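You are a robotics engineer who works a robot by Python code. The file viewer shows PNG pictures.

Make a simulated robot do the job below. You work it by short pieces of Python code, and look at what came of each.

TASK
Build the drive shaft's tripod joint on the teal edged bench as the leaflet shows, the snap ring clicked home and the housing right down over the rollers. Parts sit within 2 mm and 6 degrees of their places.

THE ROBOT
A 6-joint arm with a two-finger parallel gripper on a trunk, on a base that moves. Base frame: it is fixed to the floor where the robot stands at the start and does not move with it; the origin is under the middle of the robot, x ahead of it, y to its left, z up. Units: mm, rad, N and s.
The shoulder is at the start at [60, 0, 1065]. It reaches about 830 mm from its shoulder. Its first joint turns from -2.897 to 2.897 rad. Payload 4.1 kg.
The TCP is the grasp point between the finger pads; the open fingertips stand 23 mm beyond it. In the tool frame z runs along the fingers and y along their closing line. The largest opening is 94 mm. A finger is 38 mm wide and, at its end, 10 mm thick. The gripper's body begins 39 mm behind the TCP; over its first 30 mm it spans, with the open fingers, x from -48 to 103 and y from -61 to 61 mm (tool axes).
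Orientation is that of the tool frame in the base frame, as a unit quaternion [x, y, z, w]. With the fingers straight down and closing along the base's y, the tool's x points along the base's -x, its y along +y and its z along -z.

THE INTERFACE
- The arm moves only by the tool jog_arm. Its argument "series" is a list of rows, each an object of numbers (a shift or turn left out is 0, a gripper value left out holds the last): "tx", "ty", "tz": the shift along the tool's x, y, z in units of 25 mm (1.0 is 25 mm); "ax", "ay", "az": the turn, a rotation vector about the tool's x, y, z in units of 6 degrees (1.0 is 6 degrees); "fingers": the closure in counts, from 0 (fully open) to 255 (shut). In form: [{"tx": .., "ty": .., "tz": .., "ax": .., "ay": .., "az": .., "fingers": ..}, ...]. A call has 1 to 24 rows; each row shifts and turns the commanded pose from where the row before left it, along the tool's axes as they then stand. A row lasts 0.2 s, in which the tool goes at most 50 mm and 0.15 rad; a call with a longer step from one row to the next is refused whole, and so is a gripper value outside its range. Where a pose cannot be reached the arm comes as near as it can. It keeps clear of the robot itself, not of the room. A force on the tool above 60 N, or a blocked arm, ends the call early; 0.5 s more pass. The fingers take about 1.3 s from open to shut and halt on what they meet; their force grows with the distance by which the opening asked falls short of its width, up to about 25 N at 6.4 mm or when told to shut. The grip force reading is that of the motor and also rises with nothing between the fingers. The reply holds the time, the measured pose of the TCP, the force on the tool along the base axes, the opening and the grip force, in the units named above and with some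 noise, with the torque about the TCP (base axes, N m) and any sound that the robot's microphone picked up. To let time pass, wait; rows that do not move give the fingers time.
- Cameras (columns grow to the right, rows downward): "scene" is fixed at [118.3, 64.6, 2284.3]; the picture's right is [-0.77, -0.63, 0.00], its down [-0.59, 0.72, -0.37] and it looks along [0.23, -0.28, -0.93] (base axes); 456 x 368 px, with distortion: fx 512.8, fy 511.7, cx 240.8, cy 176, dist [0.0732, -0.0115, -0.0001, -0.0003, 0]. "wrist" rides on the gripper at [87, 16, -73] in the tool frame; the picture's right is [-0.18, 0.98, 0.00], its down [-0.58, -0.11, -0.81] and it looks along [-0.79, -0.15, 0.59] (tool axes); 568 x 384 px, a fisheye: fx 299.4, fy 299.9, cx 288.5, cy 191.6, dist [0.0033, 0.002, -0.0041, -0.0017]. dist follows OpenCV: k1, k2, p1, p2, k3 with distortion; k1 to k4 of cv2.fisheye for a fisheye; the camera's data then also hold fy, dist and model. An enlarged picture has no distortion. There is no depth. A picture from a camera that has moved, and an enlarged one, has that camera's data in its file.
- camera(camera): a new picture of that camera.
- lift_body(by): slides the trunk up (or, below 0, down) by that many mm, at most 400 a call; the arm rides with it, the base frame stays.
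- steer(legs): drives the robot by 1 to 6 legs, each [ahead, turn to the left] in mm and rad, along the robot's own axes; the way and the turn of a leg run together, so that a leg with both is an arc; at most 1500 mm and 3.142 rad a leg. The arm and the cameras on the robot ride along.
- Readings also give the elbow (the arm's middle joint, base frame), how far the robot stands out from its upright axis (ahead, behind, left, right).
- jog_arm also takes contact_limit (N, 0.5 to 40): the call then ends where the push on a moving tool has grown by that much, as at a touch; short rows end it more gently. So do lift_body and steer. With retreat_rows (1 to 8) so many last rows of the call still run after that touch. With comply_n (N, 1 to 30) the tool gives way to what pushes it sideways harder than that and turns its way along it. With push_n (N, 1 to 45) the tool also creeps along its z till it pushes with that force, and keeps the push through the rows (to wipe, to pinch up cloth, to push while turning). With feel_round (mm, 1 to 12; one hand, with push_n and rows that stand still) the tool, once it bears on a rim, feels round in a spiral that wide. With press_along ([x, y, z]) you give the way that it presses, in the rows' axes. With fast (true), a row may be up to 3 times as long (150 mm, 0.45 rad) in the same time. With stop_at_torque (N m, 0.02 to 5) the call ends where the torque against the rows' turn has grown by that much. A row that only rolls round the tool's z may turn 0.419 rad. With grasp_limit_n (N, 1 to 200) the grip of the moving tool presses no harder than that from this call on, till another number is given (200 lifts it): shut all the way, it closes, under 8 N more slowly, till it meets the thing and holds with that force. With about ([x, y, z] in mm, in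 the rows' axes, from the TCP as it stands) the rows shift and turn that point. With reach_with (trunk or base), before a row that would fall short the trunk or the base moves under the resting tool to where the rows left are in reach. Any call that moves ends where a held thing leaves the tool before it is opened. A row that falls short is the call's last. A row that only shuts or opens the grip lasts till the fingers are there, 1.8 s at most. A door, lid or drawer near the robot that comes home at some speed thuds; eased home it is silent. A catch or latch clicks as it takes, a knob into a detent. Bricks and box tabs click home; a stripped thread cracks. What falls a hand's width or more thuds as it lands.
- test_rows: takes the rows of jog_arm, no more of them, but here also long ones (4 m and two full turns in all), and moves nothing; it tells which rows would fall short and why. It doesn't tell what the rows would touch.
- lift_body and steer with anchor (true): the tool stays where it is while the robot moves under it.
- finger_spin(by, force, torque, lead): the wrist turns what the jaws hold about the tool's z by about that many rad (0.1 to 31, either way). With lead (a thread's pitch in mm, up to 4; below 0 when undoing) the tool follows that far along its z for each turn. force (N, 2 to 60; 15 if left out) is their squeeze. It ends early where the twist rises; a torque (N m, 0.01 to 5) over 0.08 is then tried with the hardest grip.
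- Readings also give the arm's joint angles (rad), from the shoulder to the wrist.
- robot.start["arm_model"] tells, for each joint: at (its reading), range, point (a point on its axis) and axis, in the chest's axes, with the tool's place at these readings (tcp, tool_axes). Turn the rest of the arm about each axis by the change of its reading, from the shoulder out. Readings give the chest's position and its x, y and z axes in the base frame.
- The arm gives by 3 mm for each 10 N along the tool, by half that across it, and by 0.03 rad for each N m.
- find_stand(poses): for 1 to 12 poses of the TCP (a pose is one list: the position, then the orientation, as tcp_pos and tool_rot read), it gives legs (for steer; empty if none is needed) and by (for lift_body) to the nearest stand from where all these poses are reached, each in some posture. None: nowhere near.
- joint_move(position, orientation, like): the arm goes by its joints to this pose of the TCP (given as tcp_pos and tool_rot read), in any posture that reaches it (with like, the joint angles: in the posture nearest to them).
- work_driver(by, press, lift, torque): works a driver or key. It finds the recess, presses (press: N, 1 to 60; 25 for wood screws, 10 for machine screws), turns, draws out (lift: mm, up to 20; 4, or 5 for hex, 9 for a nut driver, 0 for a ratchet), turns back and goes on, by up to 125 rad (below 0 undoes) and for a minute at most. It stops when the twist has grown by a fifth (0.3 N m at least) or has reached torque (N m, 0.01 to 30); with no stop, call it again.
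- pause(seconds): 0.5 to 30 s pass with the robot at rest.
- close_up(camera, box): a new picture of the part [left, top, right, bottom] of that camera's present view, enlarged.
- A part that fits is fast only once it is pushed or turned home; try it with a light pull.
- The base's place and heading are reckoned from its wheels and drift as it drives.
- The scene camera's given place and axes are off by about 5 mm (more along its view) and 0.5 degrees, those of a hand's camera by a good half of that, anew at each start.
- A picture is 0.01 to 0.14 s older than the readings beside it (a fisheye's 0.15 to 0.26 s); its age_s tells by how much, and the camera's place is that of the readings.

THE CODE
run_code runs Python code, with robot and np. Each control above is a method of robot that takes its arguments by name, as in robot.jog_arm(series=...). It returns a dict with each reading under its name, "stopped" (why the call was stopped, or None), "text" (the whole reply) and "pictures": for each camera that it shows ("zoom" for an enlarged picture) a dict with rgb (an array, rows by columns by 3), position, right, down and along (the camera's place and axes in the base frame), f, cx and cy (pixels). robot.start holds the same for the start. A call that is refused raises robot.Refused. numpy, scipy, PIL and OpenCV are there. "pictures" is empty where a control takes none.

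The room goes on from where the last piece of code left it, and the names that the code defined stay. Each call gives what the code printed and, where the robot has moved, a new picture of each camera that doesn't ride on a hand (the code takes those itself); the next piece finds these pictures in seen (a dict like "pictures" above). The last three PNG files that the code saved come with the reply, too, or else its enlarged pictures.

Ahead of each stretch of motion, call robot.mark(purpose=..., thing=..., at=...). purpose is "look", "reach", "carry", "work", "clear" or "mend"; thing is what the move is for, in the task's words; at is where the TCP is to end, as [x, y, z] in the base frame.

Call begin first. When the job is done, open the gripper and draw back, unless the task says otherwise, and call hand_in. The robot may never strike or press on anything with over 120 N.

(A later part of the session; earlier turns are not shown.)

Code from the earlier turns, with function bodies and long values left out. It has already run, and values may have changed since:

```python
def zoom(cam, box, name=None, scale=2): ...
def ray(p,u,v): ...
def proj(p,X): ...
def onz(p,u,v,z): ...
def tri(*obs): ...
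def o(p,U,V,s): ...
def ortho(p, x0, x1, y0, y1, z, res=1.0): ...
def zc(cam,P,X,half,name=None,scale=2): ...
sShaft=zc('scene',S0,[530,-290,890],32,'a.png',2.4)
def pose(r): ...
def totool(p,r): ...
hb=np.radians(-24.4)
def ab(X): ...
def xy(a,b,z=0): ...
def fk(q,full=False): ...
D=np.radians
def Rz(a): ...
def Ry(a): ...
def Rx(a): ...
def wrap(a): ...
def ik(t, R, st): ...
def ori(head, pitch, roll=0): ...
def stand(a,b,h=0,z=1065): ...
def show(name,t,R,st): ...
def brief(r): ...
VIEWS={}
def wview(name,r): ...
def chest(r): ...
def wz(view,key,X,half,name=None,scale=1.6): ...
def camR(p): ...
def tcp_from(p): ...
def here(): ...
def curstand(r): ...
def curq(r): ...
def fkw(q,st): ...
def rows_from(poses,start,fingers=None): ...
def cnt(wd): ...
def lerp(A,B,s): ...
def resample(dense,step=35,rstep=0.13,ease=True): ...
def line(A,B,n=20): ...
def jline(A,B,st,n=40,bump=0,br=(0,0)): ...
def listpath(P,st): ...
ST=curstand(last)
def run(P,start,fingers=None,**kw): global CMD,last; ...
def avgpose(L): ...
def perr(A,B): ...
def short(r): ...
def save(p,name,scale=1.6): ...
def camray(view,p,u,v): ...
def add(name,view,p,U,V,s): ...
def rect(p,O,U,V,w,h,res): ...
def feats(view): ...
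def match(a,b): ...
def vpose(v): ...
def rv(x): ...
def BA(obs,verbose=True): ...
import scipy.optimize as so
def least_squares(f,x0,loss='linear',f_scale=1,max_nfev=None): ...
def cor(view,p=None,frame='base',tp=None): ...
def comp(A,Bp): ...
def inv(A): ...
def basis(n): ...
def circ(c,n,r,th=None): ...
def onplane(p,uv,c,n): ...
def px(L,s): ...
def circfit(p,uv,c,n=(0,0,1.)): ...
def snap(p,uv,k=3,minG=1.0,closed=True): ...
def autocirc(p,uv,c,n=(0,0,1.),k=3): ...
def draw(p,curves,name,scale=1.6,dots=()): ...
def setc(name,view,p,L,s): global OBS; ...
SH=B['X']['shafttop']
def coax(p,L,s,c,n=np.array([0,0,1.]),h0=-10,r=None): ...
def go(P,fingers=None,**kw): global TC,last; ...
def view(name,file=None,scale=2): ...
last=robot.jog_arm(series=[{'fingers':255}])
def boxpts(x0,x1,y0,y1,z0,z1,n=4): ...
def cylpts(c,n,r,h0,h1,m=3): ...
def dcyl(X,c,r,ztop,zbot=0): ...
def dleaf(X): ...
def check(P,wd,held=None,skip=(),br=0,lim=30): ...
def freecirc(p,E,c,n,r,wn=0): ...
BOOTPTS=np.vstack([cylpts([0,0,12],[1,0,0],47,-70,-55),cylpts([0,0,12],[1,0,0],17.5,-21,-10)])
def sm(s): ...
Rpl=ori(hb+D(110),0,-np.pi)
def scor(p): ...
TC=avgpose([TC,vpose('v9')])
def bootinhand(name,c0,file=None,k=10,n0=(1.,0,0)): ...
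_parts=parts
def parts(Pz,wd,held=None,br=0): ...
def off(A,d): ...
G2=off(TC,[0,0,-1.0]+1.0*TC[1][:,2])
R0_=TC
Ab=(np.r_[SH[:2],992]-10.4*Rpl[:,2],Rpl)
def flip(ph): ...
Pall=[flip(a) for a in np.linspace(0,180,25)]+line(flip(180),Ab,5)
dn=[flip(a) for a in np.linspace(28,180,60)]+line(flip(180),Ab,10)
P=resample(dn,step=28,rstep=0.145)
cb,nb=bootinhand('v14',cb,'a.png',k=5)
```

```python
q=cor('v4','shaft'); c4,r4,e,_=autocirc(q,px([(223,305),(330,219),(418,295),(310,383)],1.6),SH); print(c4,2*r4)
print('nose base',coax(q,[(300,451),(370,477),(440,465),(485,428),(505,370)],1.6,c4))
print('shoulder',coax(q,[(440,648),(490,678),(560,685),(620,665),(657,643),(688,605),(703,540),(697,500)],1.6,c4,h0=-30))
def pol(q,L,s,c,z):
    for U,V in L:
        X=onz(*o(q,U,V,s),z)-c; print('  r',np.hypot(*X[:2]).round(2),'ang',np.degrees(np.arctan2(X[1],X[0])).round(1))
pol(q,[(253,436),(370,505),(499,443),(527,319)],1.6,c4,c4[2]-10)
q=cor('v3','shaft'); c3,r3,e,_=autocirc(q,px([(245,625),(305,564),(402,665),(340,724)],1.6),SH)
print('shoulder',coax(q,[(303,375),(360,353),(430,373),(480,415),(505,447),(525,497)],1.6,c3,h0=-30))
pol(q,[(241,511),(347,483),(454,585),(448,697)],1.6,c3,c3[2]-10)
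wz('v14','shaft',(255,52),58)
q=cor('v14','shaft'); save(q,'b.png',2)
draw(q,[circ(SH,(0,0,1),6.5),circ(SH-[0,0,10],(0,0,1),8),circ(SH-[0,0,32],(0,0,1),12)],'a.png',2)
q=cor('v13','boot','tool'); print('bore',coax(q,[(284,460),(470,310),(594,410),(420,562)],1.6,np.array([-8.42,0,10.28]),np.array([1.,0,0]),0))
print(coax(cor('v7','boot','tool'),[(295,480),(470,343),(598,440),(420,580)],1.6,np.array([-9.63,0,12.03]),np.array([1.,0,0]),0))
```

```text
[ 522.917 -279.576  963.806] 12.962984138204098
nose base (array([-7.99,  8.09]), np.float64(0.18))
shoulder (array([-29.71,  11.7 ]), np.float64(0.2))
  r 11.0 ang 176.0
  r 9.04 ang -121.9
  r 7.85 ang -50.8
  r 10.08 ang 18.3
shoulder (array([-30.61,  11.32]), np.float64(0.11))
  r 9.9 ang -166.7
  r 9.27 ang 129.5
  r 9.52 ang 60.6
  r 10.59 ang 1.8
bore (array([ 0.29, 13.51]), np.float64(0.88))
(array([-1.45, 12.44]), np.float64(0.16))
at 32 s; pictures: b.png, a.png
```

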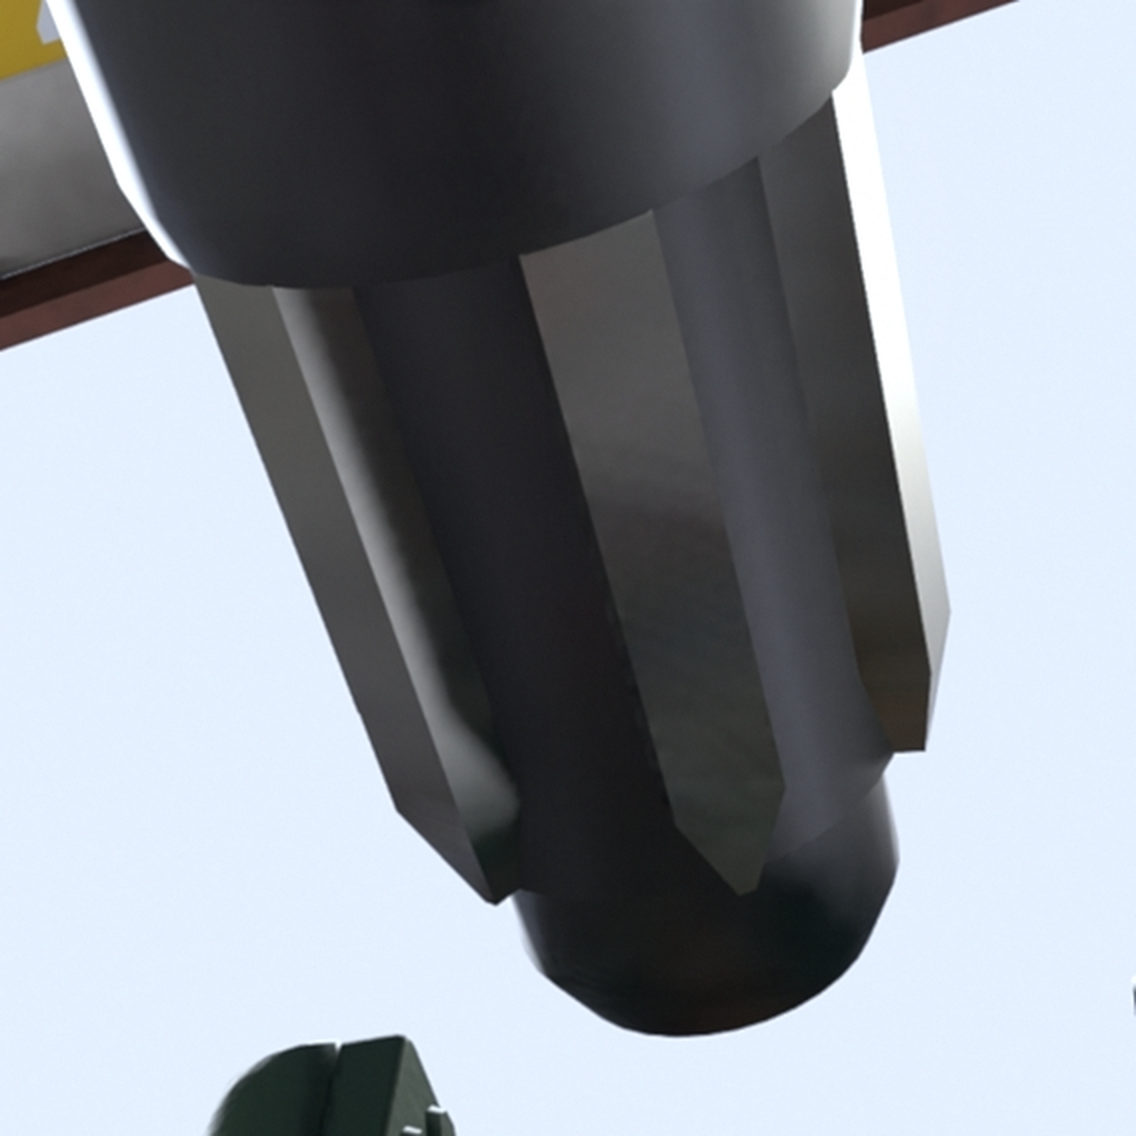

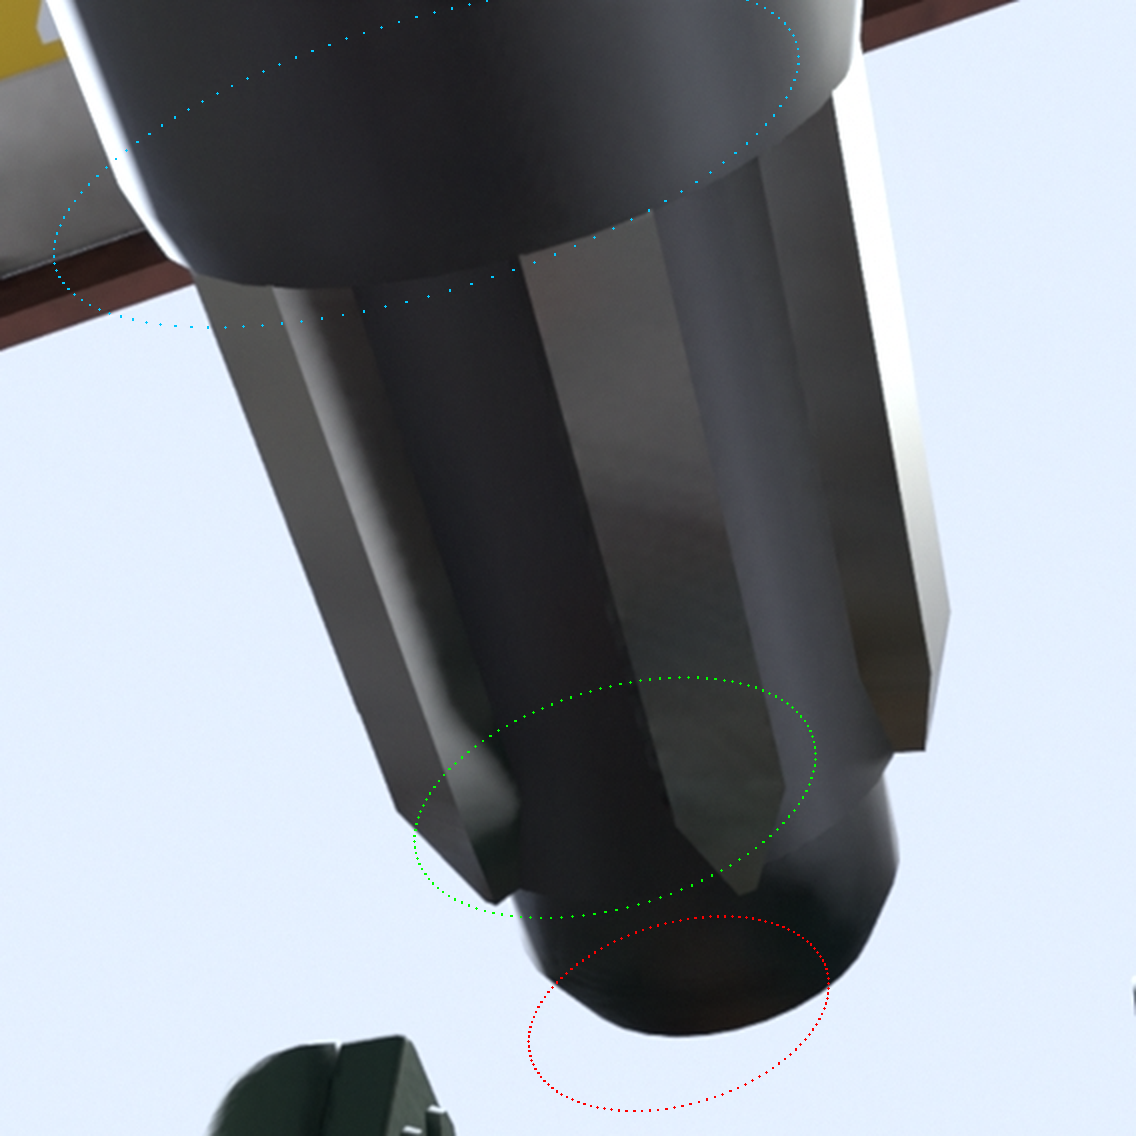

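```python
def shpt(kind,k,s,dims,a0):
    rt,zt,ro,hw,zs,zb=dims; a=a0+k*np.pi/3
    r,w_,z={'tip':(rt,0,zt),'sh':(ro,hw,zs),'bot':(ro,hw,zb)}[kind]
    return np.array([r*np.cos(a)-s*w_*np.sin(a),r*np.sin(a)+s*w_*np.cos(a),z])
SO={'v4':(1.6,[('tip',3,0,253,436),('tip',4,0,370,505),('tip',5,0,499,443),('tip',0,0,527,319),('sh',5,-1,527,497),('sh',5,1,566,464),('bot',5,-1,657,643),('bot',5,1,688,605)],[(223,305),(330,219),(418,295),(310,383)]),
'v3':(1.6,[('tip',3,0,241,511),('tip',2,0,347,483),('tip',1,0,454,585),('tip',0,0,448,697),('sh',2,1,335,436),('bot',2,1,380,357),('bot',2,-1,430,373)],[(245,625),(305,564),(402,665),(340,724)]),
'v14':(2,[('tip',5,0,494,904),('tip',4,0,747,893),('tip',3,0,926,748),('sh',5,1,397,809),('sh',4,1,675,824),('sh',4,-1,784,789),('sh',3,1,930,672),('sh',3,-1,950,611),('bot',4,1,521,255),('bot',4,-1,653,210),('bot',3,1,833,92),('bot',5,-1,272,287),('bot',5,1,196,274)],[(625,1025),(680,1036),(760,1021)])}
QS={v:cor(v,'shaft') for v in SO}
def f(x):
    out=[]
    for i,v in enumerate(SO):
        s,L,Cc=SO[v]; c=SH+x[7+3*i:10+3*i]; q=QS[v]
        out+=list((proj(q,[c+shpt(a,b,cc,x[:6],x[6]) for a,b,cc,_,_ in L])-px([l[3:] for l in L],s)).ravel())
        out+=list((np.linalg.norm(onplane(q,px(Cc,s),c,np.array([0,0,1.]))-c,axis=1)-6.48)*10)
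        out+=list(x[7+3*i:10+3*i]/(1 if v!='v14' else 5))
    return np.array(out)
s=so.least_squares(f,np.r_[10.5,-8,11.3,2,-12,-30,D(2),np.zeros(9)],loss='soft_l1'); print(s.x[:6],np.degrees(s.x[6]),s.x[7:].reshape(3,3),s.fun.round(1))
SHD=s.x[:6]; SHA=s.x[6]
t,R=vpose('v14'); print('shaft in tool',R.T@(SH+s.x[13:]-t))
```

```text
[ 10.164  -7.841  11.374   2.007 -11.903 -29.892] 7.0099717892643865 [[-0.045  0.13  -0.134]
 [ 0.152 -0.092  0.021]
 [-2.076  2.205 -1.755]] [-0.2  0.2 -0.6 -1.4  4.4 -0.4 -1.2 -0.4  4.1  5.7  1.2  0.4 -0.2 -0.6
 -0.5 -0.7 -0.8  0.2 -0.  -0.8 -0.   0.1 -0.1 -0.8 -0.9  0.8  0.8 -1.1
 -2.4 -0.7  0.2 -0.1  3.   0.8 -1.  -1.1 -0.7  0.8  0.8 -0.7 -0.3  0.2
 -0.1  0.  -1.1  0.2  0.5 -0.4 -0.1 -0.4  0.3  0.5  1.4  0.9  0.6 -1.1
 -0.1 -0.3 -0.4  0.5  0.2  0.3 -0.2  0.1 -0.3  1.   0.9 -0.3 -1.5 -2.5
 -1.3  0.5 -0.  -0.4  0.4 -0.4]
shaft in tool [27.553  0.347 12.345]
at 32 s; pictures: none, as the robot has not moved
```

```python
Rt=TC[1]; d=Rt@np.array([0,0.35,1.9])
A1=off(TC,d+[0,0,-14]); A2=off(TC,d+[0,0,-28])
go([A1,A2,A2])
view('v15'); wz('v15','shaft',(275,110),80)
q=cor('v15','shaft','tool')
Rw=vpose('v15')[1]
def shaftcurves(c,Rwt=np.eye(3),a0=None):
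    a0=SHA if a0 is None else a0; n=Rwt.T@[0,0,1.]; L=[]
    for k in range(6):
        ch=[shpt(*a,SHD,a0) for a in [('bot',k,-1),('sh',k,-1),('tip',k,0),('sh',k,1),('bot',k,1)]]
        for A_,B_ in zip(ch[:-1],ch[1:]): L+=list(np.linspace(A_,B_,14))
    return [circ(c,n,6.48),c+np.array(L)@Rwt]
draw(q,shaftcurves(np.array([-0.4,0,10.4]),Rw)+[circ(cb,nb,17.45)],'a.png',2)
```

```text
time: 33.1 | tcp_pos: [520.1, -287.9, 961.9] | tool_rot: [-0.483, 0.518, 0.479, 0.518] | ft_force: [0.7, 0.5, -0.7] | moment: [0.01, 0.0, 0.01] | width: 34.1 | gripper_force: 25.7 | joint angles: [0.215, 0.782, 0.0, 1.977, 1.047, 1.765, -2.817] | joints allow a turn about the tool's z of: [5.76, -0.175] | trunk travel left (down, up): [-495.0, 95.0] | chest position: [126.3, -202.2, 1065.9] | stops so far: 1
v15 meas-cmd [-1.78  0.51 -2.31] [-0.24 -0.23  0.17]
at 33 s; pictures: scene, a.png
```

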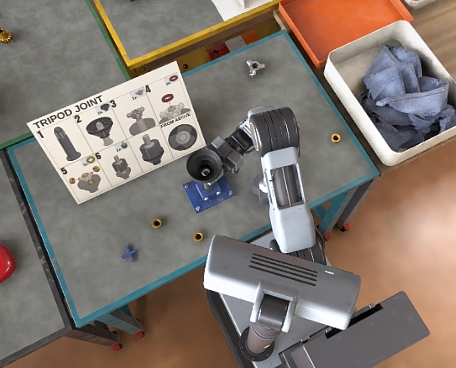

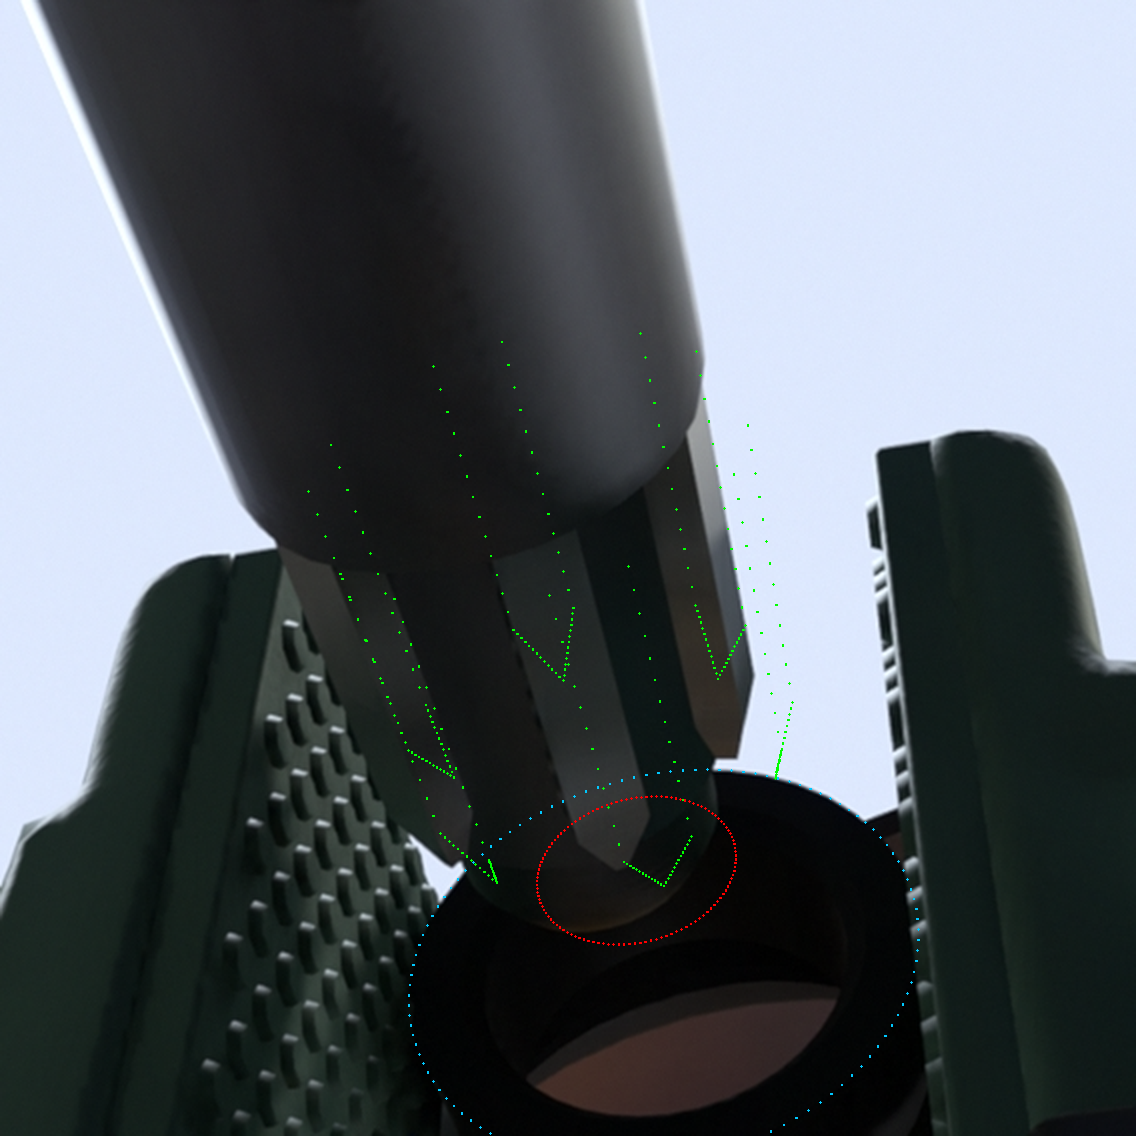

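```python
def pause(s=0.5):
    global last
    last=robot.pause(seconds=s); short(last)
pause()
view('v16'); wz('v16','shaft',(275,110),80)
q=cor('v16','shaft','tool'); Rw=vpose('v16')[1]
draw(q,shaftcurves(np.array([-0.4,0,10.4]),Rw)+[circ(cb,nb,17.45)],'a.png',2)
for v in ('v15','v16'): t,R=vpose(v); print(R.T@(SH-t))
```

```text
time: 33.6 | tcp_pos: [520.1, -287.8, 962.4] | tool_rot: [-0.482, 0.519, 0.48, 0.518] | ft_force: [0.2, 1.6, -0.9] | mean force: [0.17, -0.24, -0.93] | moment: [-0.02, 0.0, -0.01] | width: 34.1 | gripper_force: 24.7 | joint angles: [0.215, 0.78, 0.0, 1.979, 1.047, 1.765, -2.815] | trunk travel left (down, up): [-495.0, 95.0] | chest position: [126.1, -202.1, 1065.9] | stops so far: 1
v16 meas-cmd [-1.83  0.62 -1.86] [-0.26 -0.16  0.13]
[-2.138 -2.194  8.115]
[-1.696 -2.242  8.009]
at 34 s; pictures: scene, a.png
```

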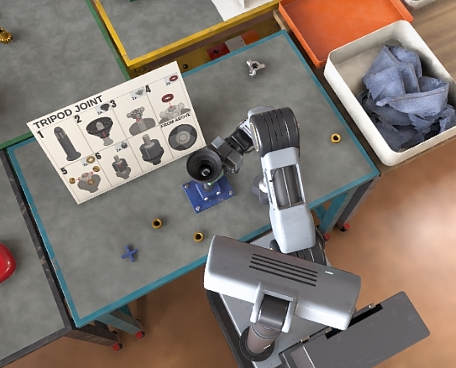

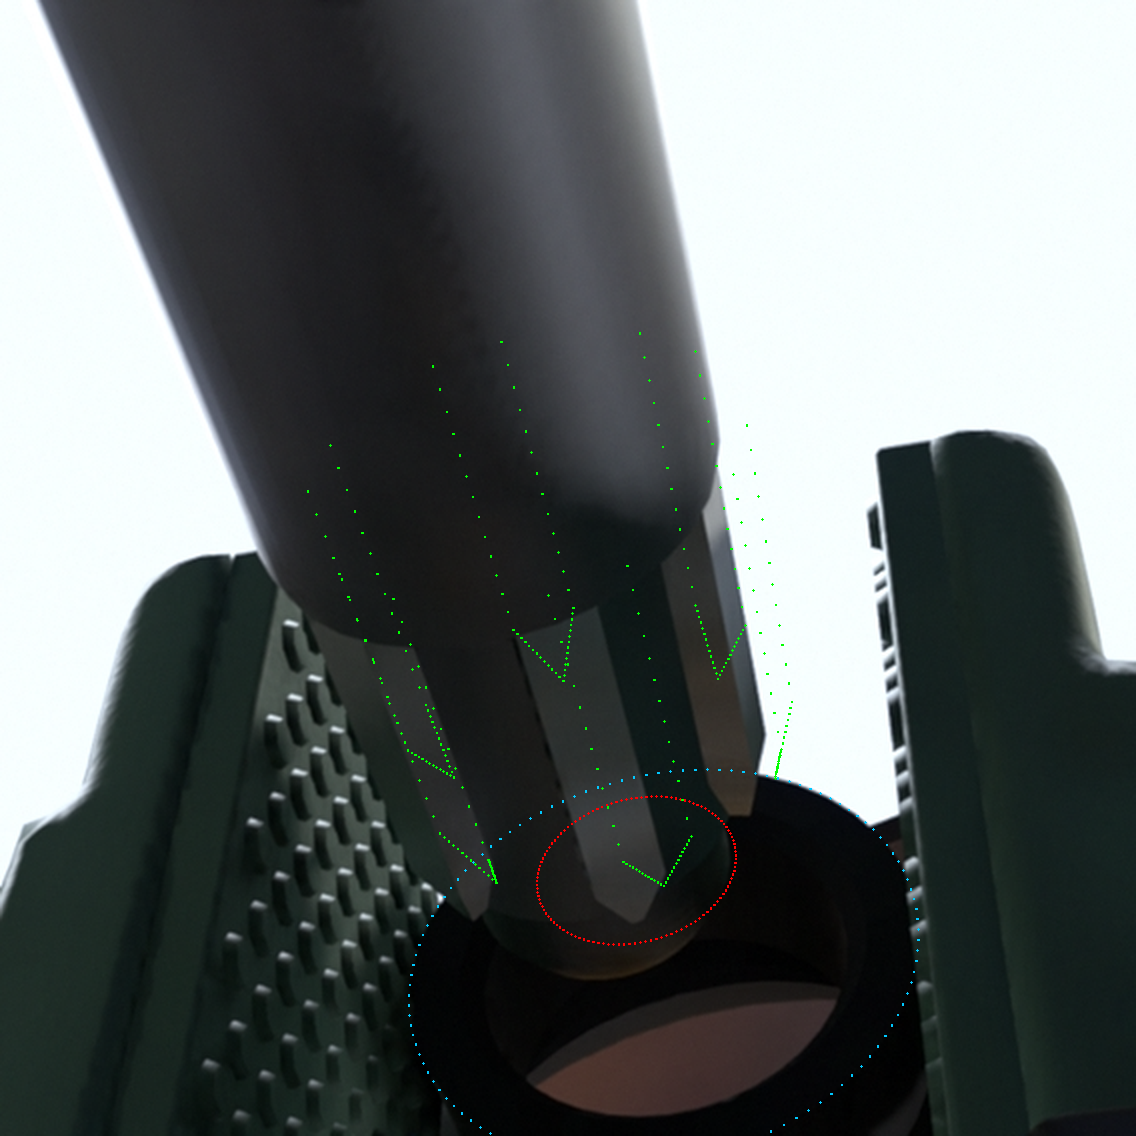

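```python
def fitshaft(q,Rw,L,Cc,s,c0):
    n=Rw.T@[0,0,1.]
    def f(x):
        c=x[:3]; out=list((proj(q,[c+shpt(a,b,cc,SHD,SHA+x[3])@Rw for a,b,cc,_,_ in L])-px([l[3:] for l in L],s)).ravel())
        if len(Cc): out+=list((np.linalg.norm(onplane(q,px(Cc,s),c,n)-c,axis=1)-6.48)*10)
        return np.array(out+[x[3]*20])
    r_=so.least_squares(f,np.r_[c0,0],loss='soft_l1'); print('shaft',r_.x[:3],np.degrees(r_.x[3]).round(2),r_.fun.round(1)); return r_.x[:3]
cs=fitshaft(q,Rw,[('tip',5,0,473,920),('tip',4,0,637,922),('tip',3,0,750,814),('sh',4,1,596,897),('sh',4,-1,667,872),('sh',3,-1,765,735),('bot',4,1,514,634),('bot',4,-1,596,605),('bot',3,1,703,511)],[(560,976),(600,979),(650,967)],2,[-1.7,-2,8])
```

```text
shaft [-0.422 -1.607  7.829] -0.66 [-2.  -0.1  0.5  0.1 -0.  -1.3  0.2  1.3 -1.1  0.6  0.5 -0.   0.9  0.6
 -0.1 -0.  -0.2 -0.3  0.9 -0.1  0.1 -0.2]
at 34 s; pictures: none, as the robot has not moved
```

```python
d=TC[1]@np.array([0,-1.75,-2.4])
P=[off(TC,d+[0,0,-z]) for z in (4,9,14,19,24,26,26,26)]
check(P,35,skip=('shaft',))
go(P,contact_limit=6)
view('v17','b.png'); wz('v17','shaft',(285,130),85,'a.png')
s1=zoom('scene',[170,130,280,220],'c.png',2.2)
```

```text
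rows 8 joint margin 9.0 {('cam', 'bench'): (7.0, 5), ('cam', 'block'): (26.9, 0)}
time: 35.3 | tcp_pos: [521.9, -291.0, 935.6] | tool_rot: [-0.483, 0.518, 0.48, 0.517] | ft_force: [-0.3, 0.2, 0.4] | mean force: [0.17, 0.24, -0.55] | moment: [-0.01, 0.0, 0.0] | width: 34.1 | gripper_force: 25.5 | joint angles: [0.216, 0.859, 0.0, 1.937, 1.038, 1.747, -2.848] | joints allow a turn about the tool's z of: [5.76, -0.175] | trunk travel left (down, up): [-495.0, 95.0] | chest position: [126.1, -202.1, 1065.9] | stops so far: 1
v17 meas-cmd [-1.23  0.01 -1.5 ] [-0.23 -0.16  0.2 ]
at 35 s; pictures: scene, b.png, a.png, c.png
```

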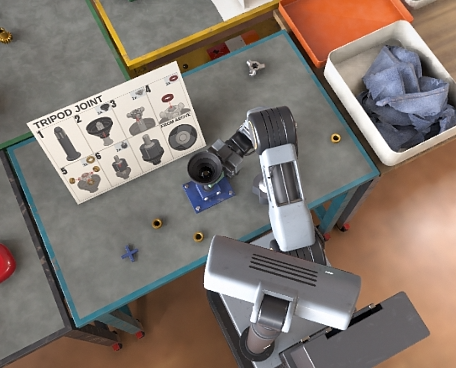

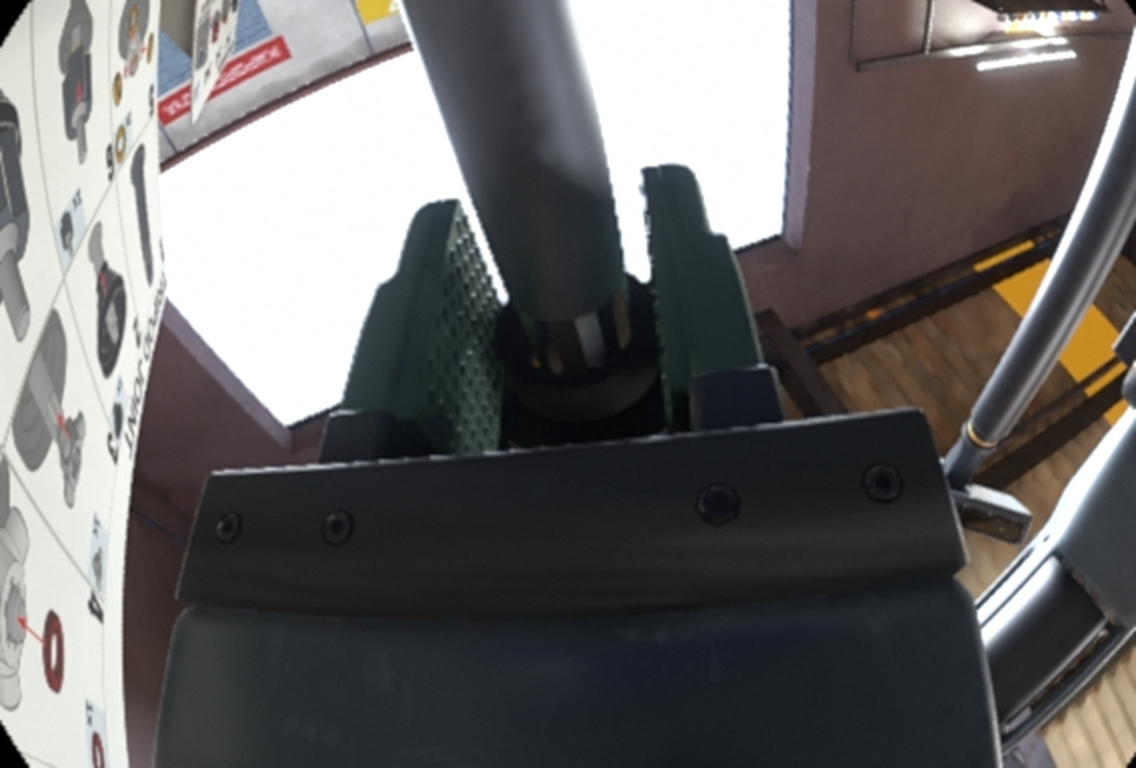

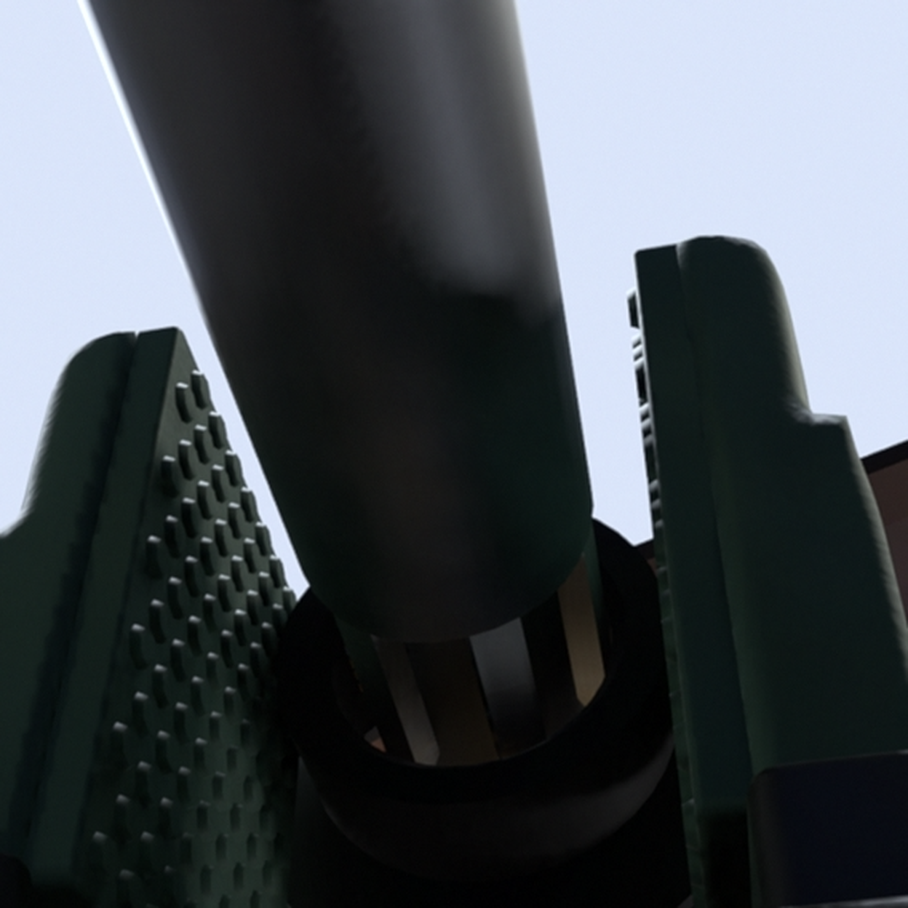

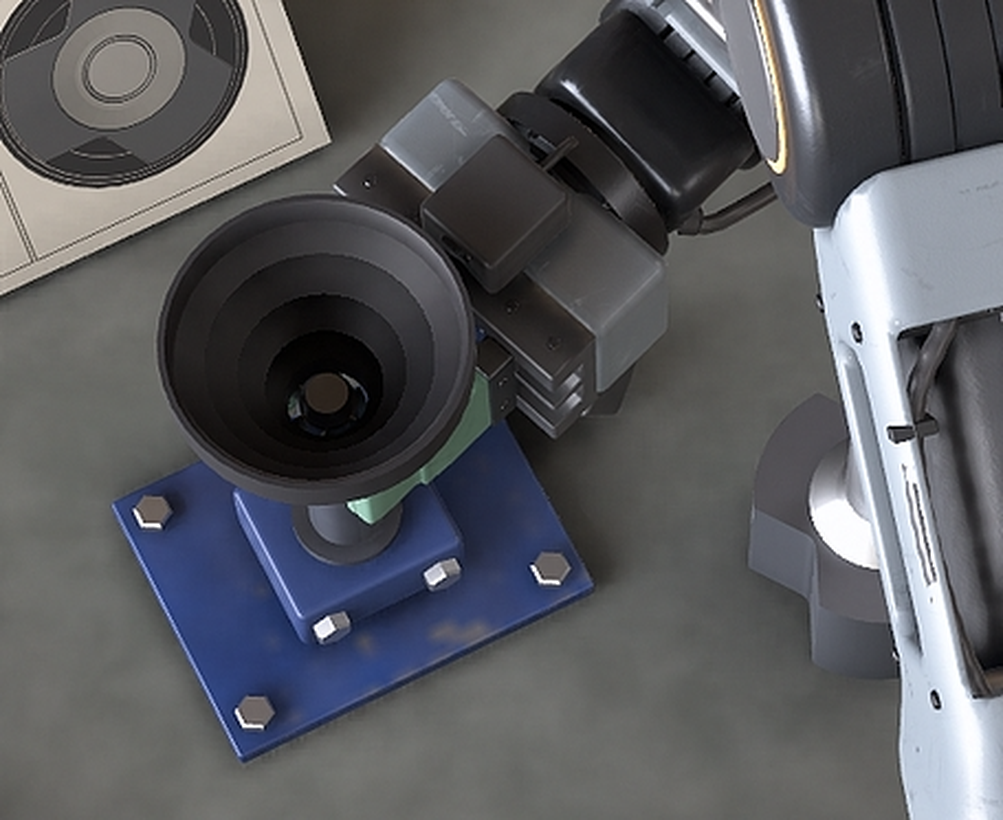

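```python
robot.mark(purpose='clear',thing='boot',at=(TC[0]-45*TC[1][:,2]).round(0).tolist())
ws=[38,43,48,54,61,68,75,82,88,94,94,94]
P=[off(TC,-TC[1][:,2]*b) for b in (0,0,0.5,1,1.5,2,2.5,3,3.5,4,4,4)]
go(P,fingers=[cnt(w_) for w_ in ws])
view('v18','b.png')
s1=zoom('scene',[170,130,280,220],'c.png',2.2)
```

```text
time: 44.9 | tcp_pos: [522.5, -294.7, 936.8] | tool_rot: [-0.483, 0.52, 0.479, 0.517] | ft_force: [-1.2, 0.6, -0.9] | mean force: [-1.99, -0.06, -0.44] | moment: [-0.02, 0.05, 0.03] | width: 93.5 | gripper_force: 0.4 | joint angles: [0.223, 0.859, 0.0, 1.93, 1.031, 1.749, -2.843] | joints allow a turn about the tool's z of: [5.76, -0.175] | trunk travel left (down, up): [-495.0, 95.0] | chest position: [126.0, -202.1, 1065.9] | stops so far: 1
v18 meas-cmd [-0.99 -0.19 -0.92] [-0.43 -0.04  0.1 ]
at 45 s; pictures: scene, b.png, c.png
```

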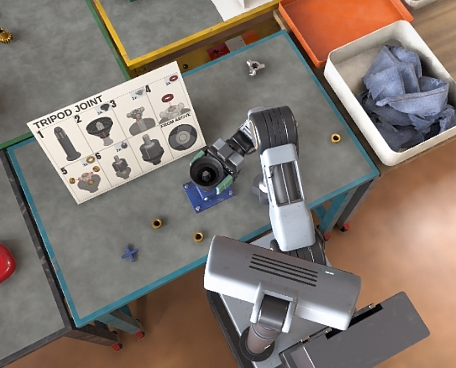

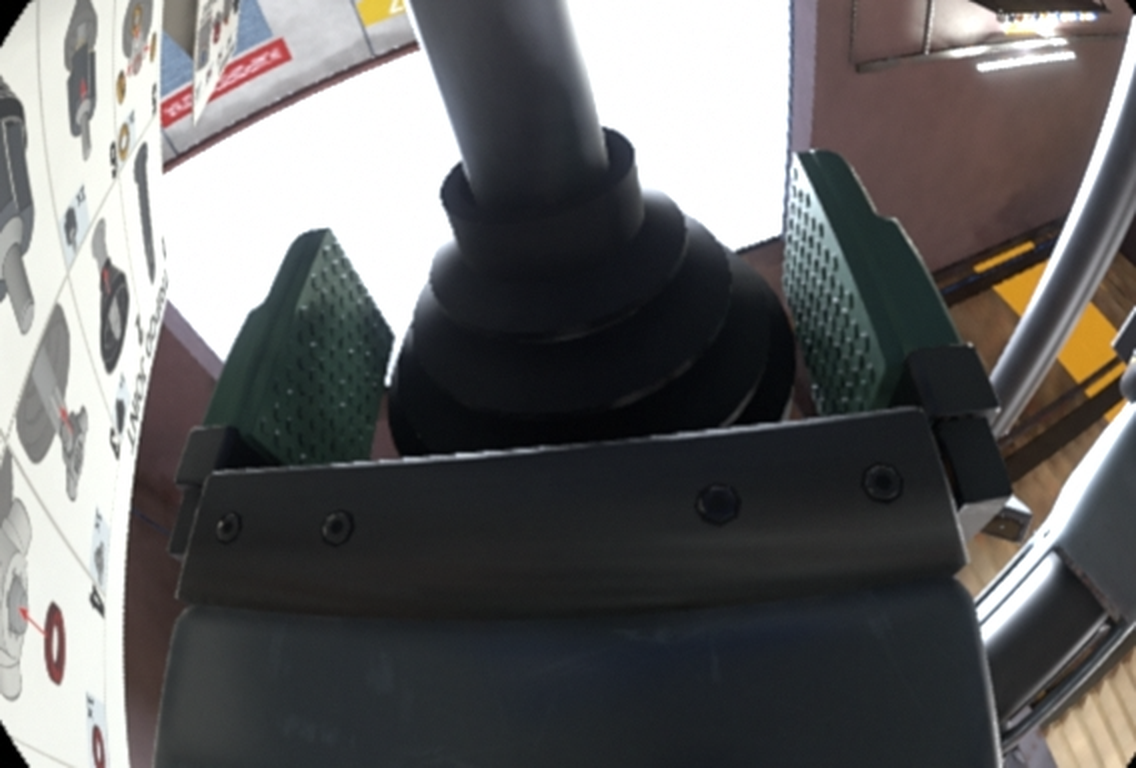

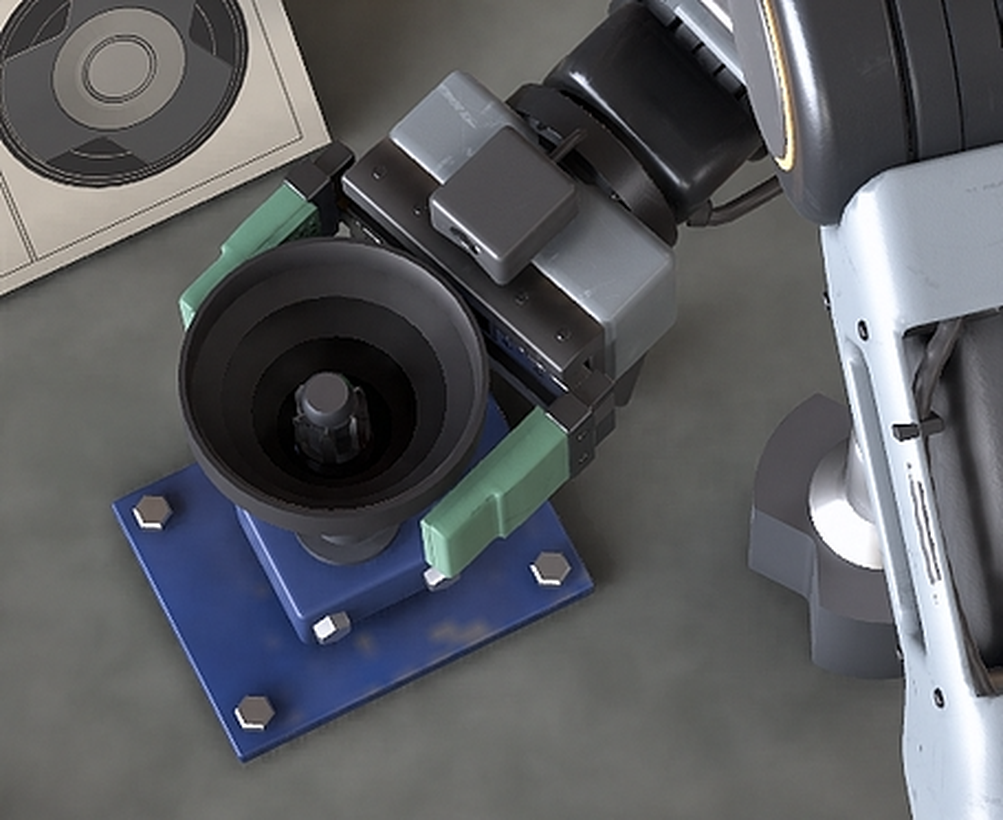

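```python
P=[off(TC,-TC[1][:,2]*b+[0,0,z]) for b,z in ((4,0),(10,0),(17,0),(26,1),(38,4),(50,10),(50,10))]
check(P,94,skip=('shaft',))
go(P)
view('v19','b.png')
s1=zoom('scene',[175,150,245,215],'c.png',2.2)
```

```text
rows 7 joint margin 9.3 {('cam', 'bench'): (7.0, 0)}
time: 46.6 | tcp_pos: [517.9, -345.6, 947.5] | tool_rot: [-0.483, 0.52, 0.478, 0.517] | ft_force: [0.6, -0.4, 0.3] | moment: [0.02, 0.01, 0.01] | width: 93.5 | gripper_force: 0.0 | joint angles: [0.323, 0.876, 0.0, 1.822, 0.953, 1.831, -2.787] | joints allow a turn about the tool's z of: [5.76, -0.175] | trunk travel left (down, up): [-495.0, 95.0] | chest position: [126.2, -202.1, 1065.9] | stops so far: 1
v19 meas-cmd [-0.9  -0.57 -0.78] [-0.5  -0.09  0.06]
at 47 s; pictures: scene, b.png, c.png
```

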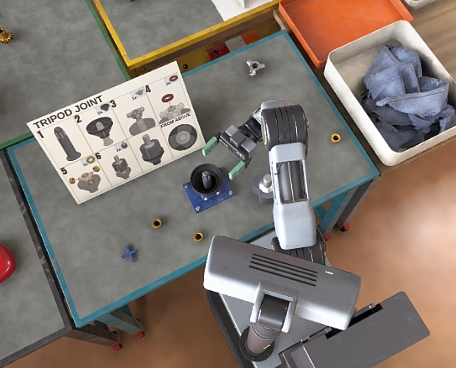

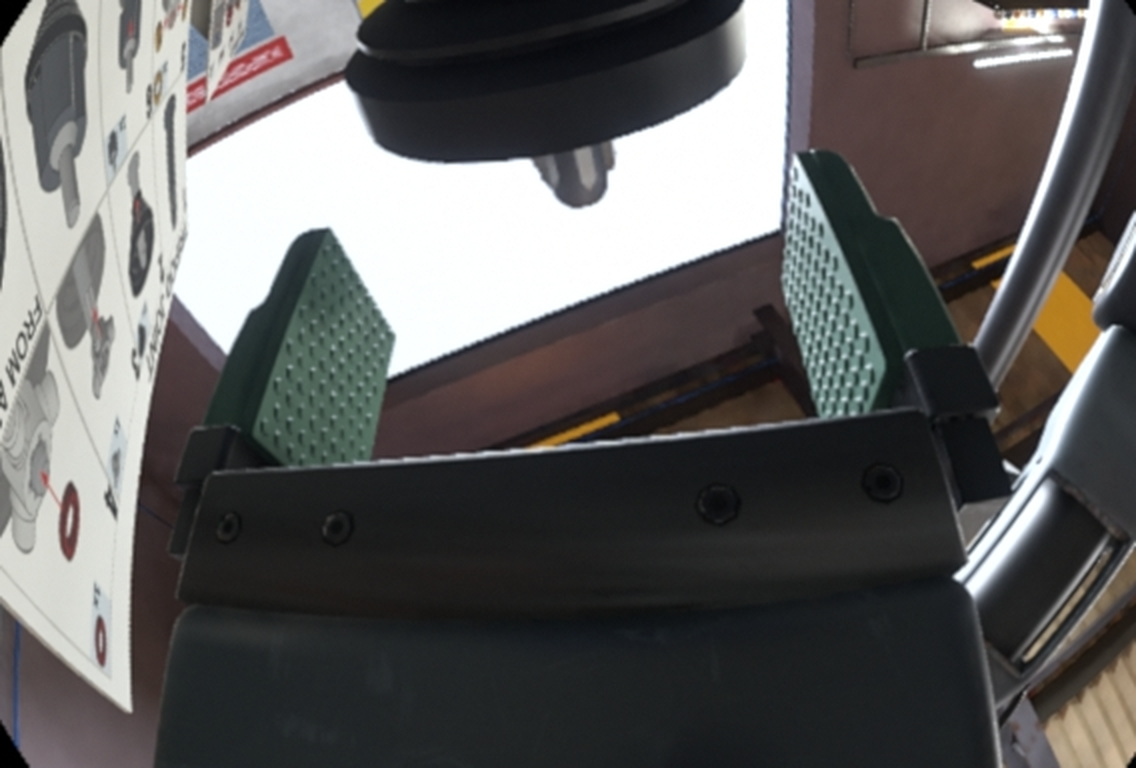

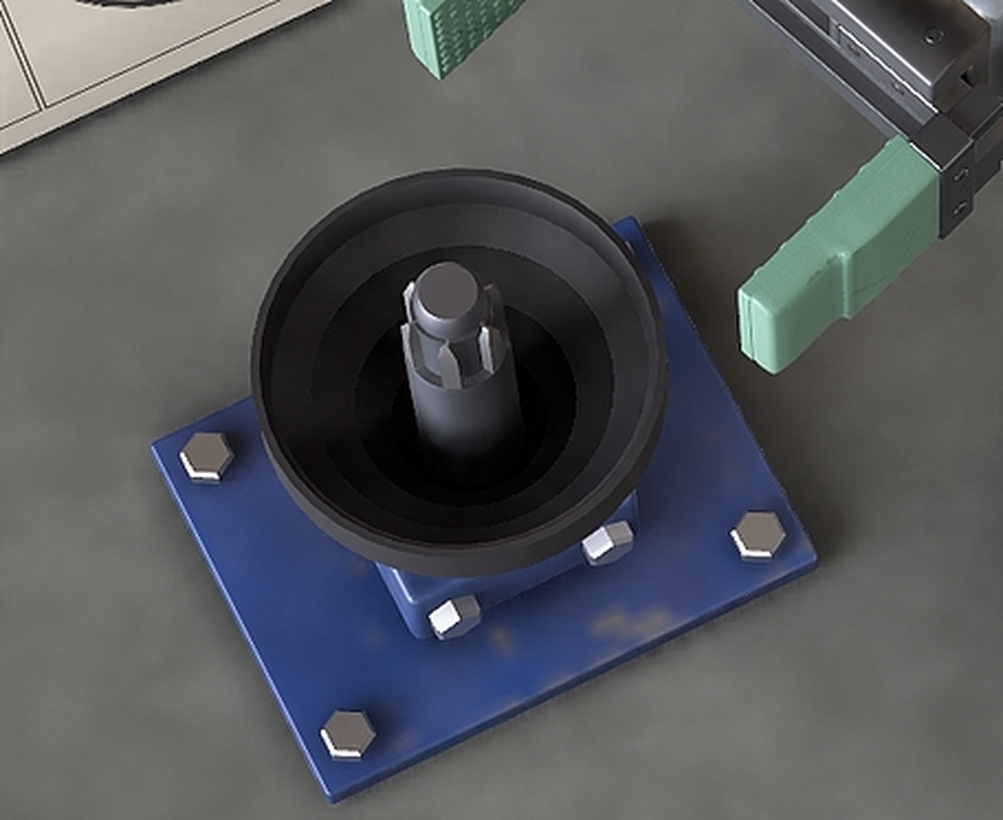

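```python
q=cor('v3','shaft'); print('flange v3',coax(q,[(373,130),(400,40),(381,200),(650,50),(705,130),(727,220),(715,310),(670,370),(625,387)],1.6,c3,h0=-100))
q=scor(sShaft); cS=autocirc(q,px([(454,319),(494,282),(535,319),(494,357)],2.4),SH)[0]; print(cS)
print('flange scene',coax(q,[(426,545),(450,603),(530,638),(610,600),(635,540),(610,478)],2.4,cS,h0=-100))
q=scor(s1); print('rim scene',coax(q,[(250,365),(459,167),(667,362),(459,553),(310,228),(610,228)],2.2,cS,h0=-40))
z=wz('v19','boot',(275,50),110); q=cor('v19','boot')
print('rim wrist',coax(cor('v19'),[(378,142),(420,158),(480,161),(560,151),(640,129),(700,102),(738,72)],2,SH,h0=-40))
draw(q,[circ(SH-[0,0,43.5],(0,0,1),46.5),circ(SH,(0,0,1),6.5)],'c.png')
save(VIEWS['v9']['z']['spider'],'a.png',2)
```

```text
flange v3 (array([-103.4 ,   18.12]), np.float64(0.29))
[ 522.827 -279.748  963.806]
flange scene (array([-102.65,   17.79]), np.float64(0.24))
rim scene (array([-40.8 ,  46.51]), np.float64(0.71))
rim wrist (array([-43.62,  46.07]), np.float64(0.19))
at 47 s; pictures: c.png, a.png
```

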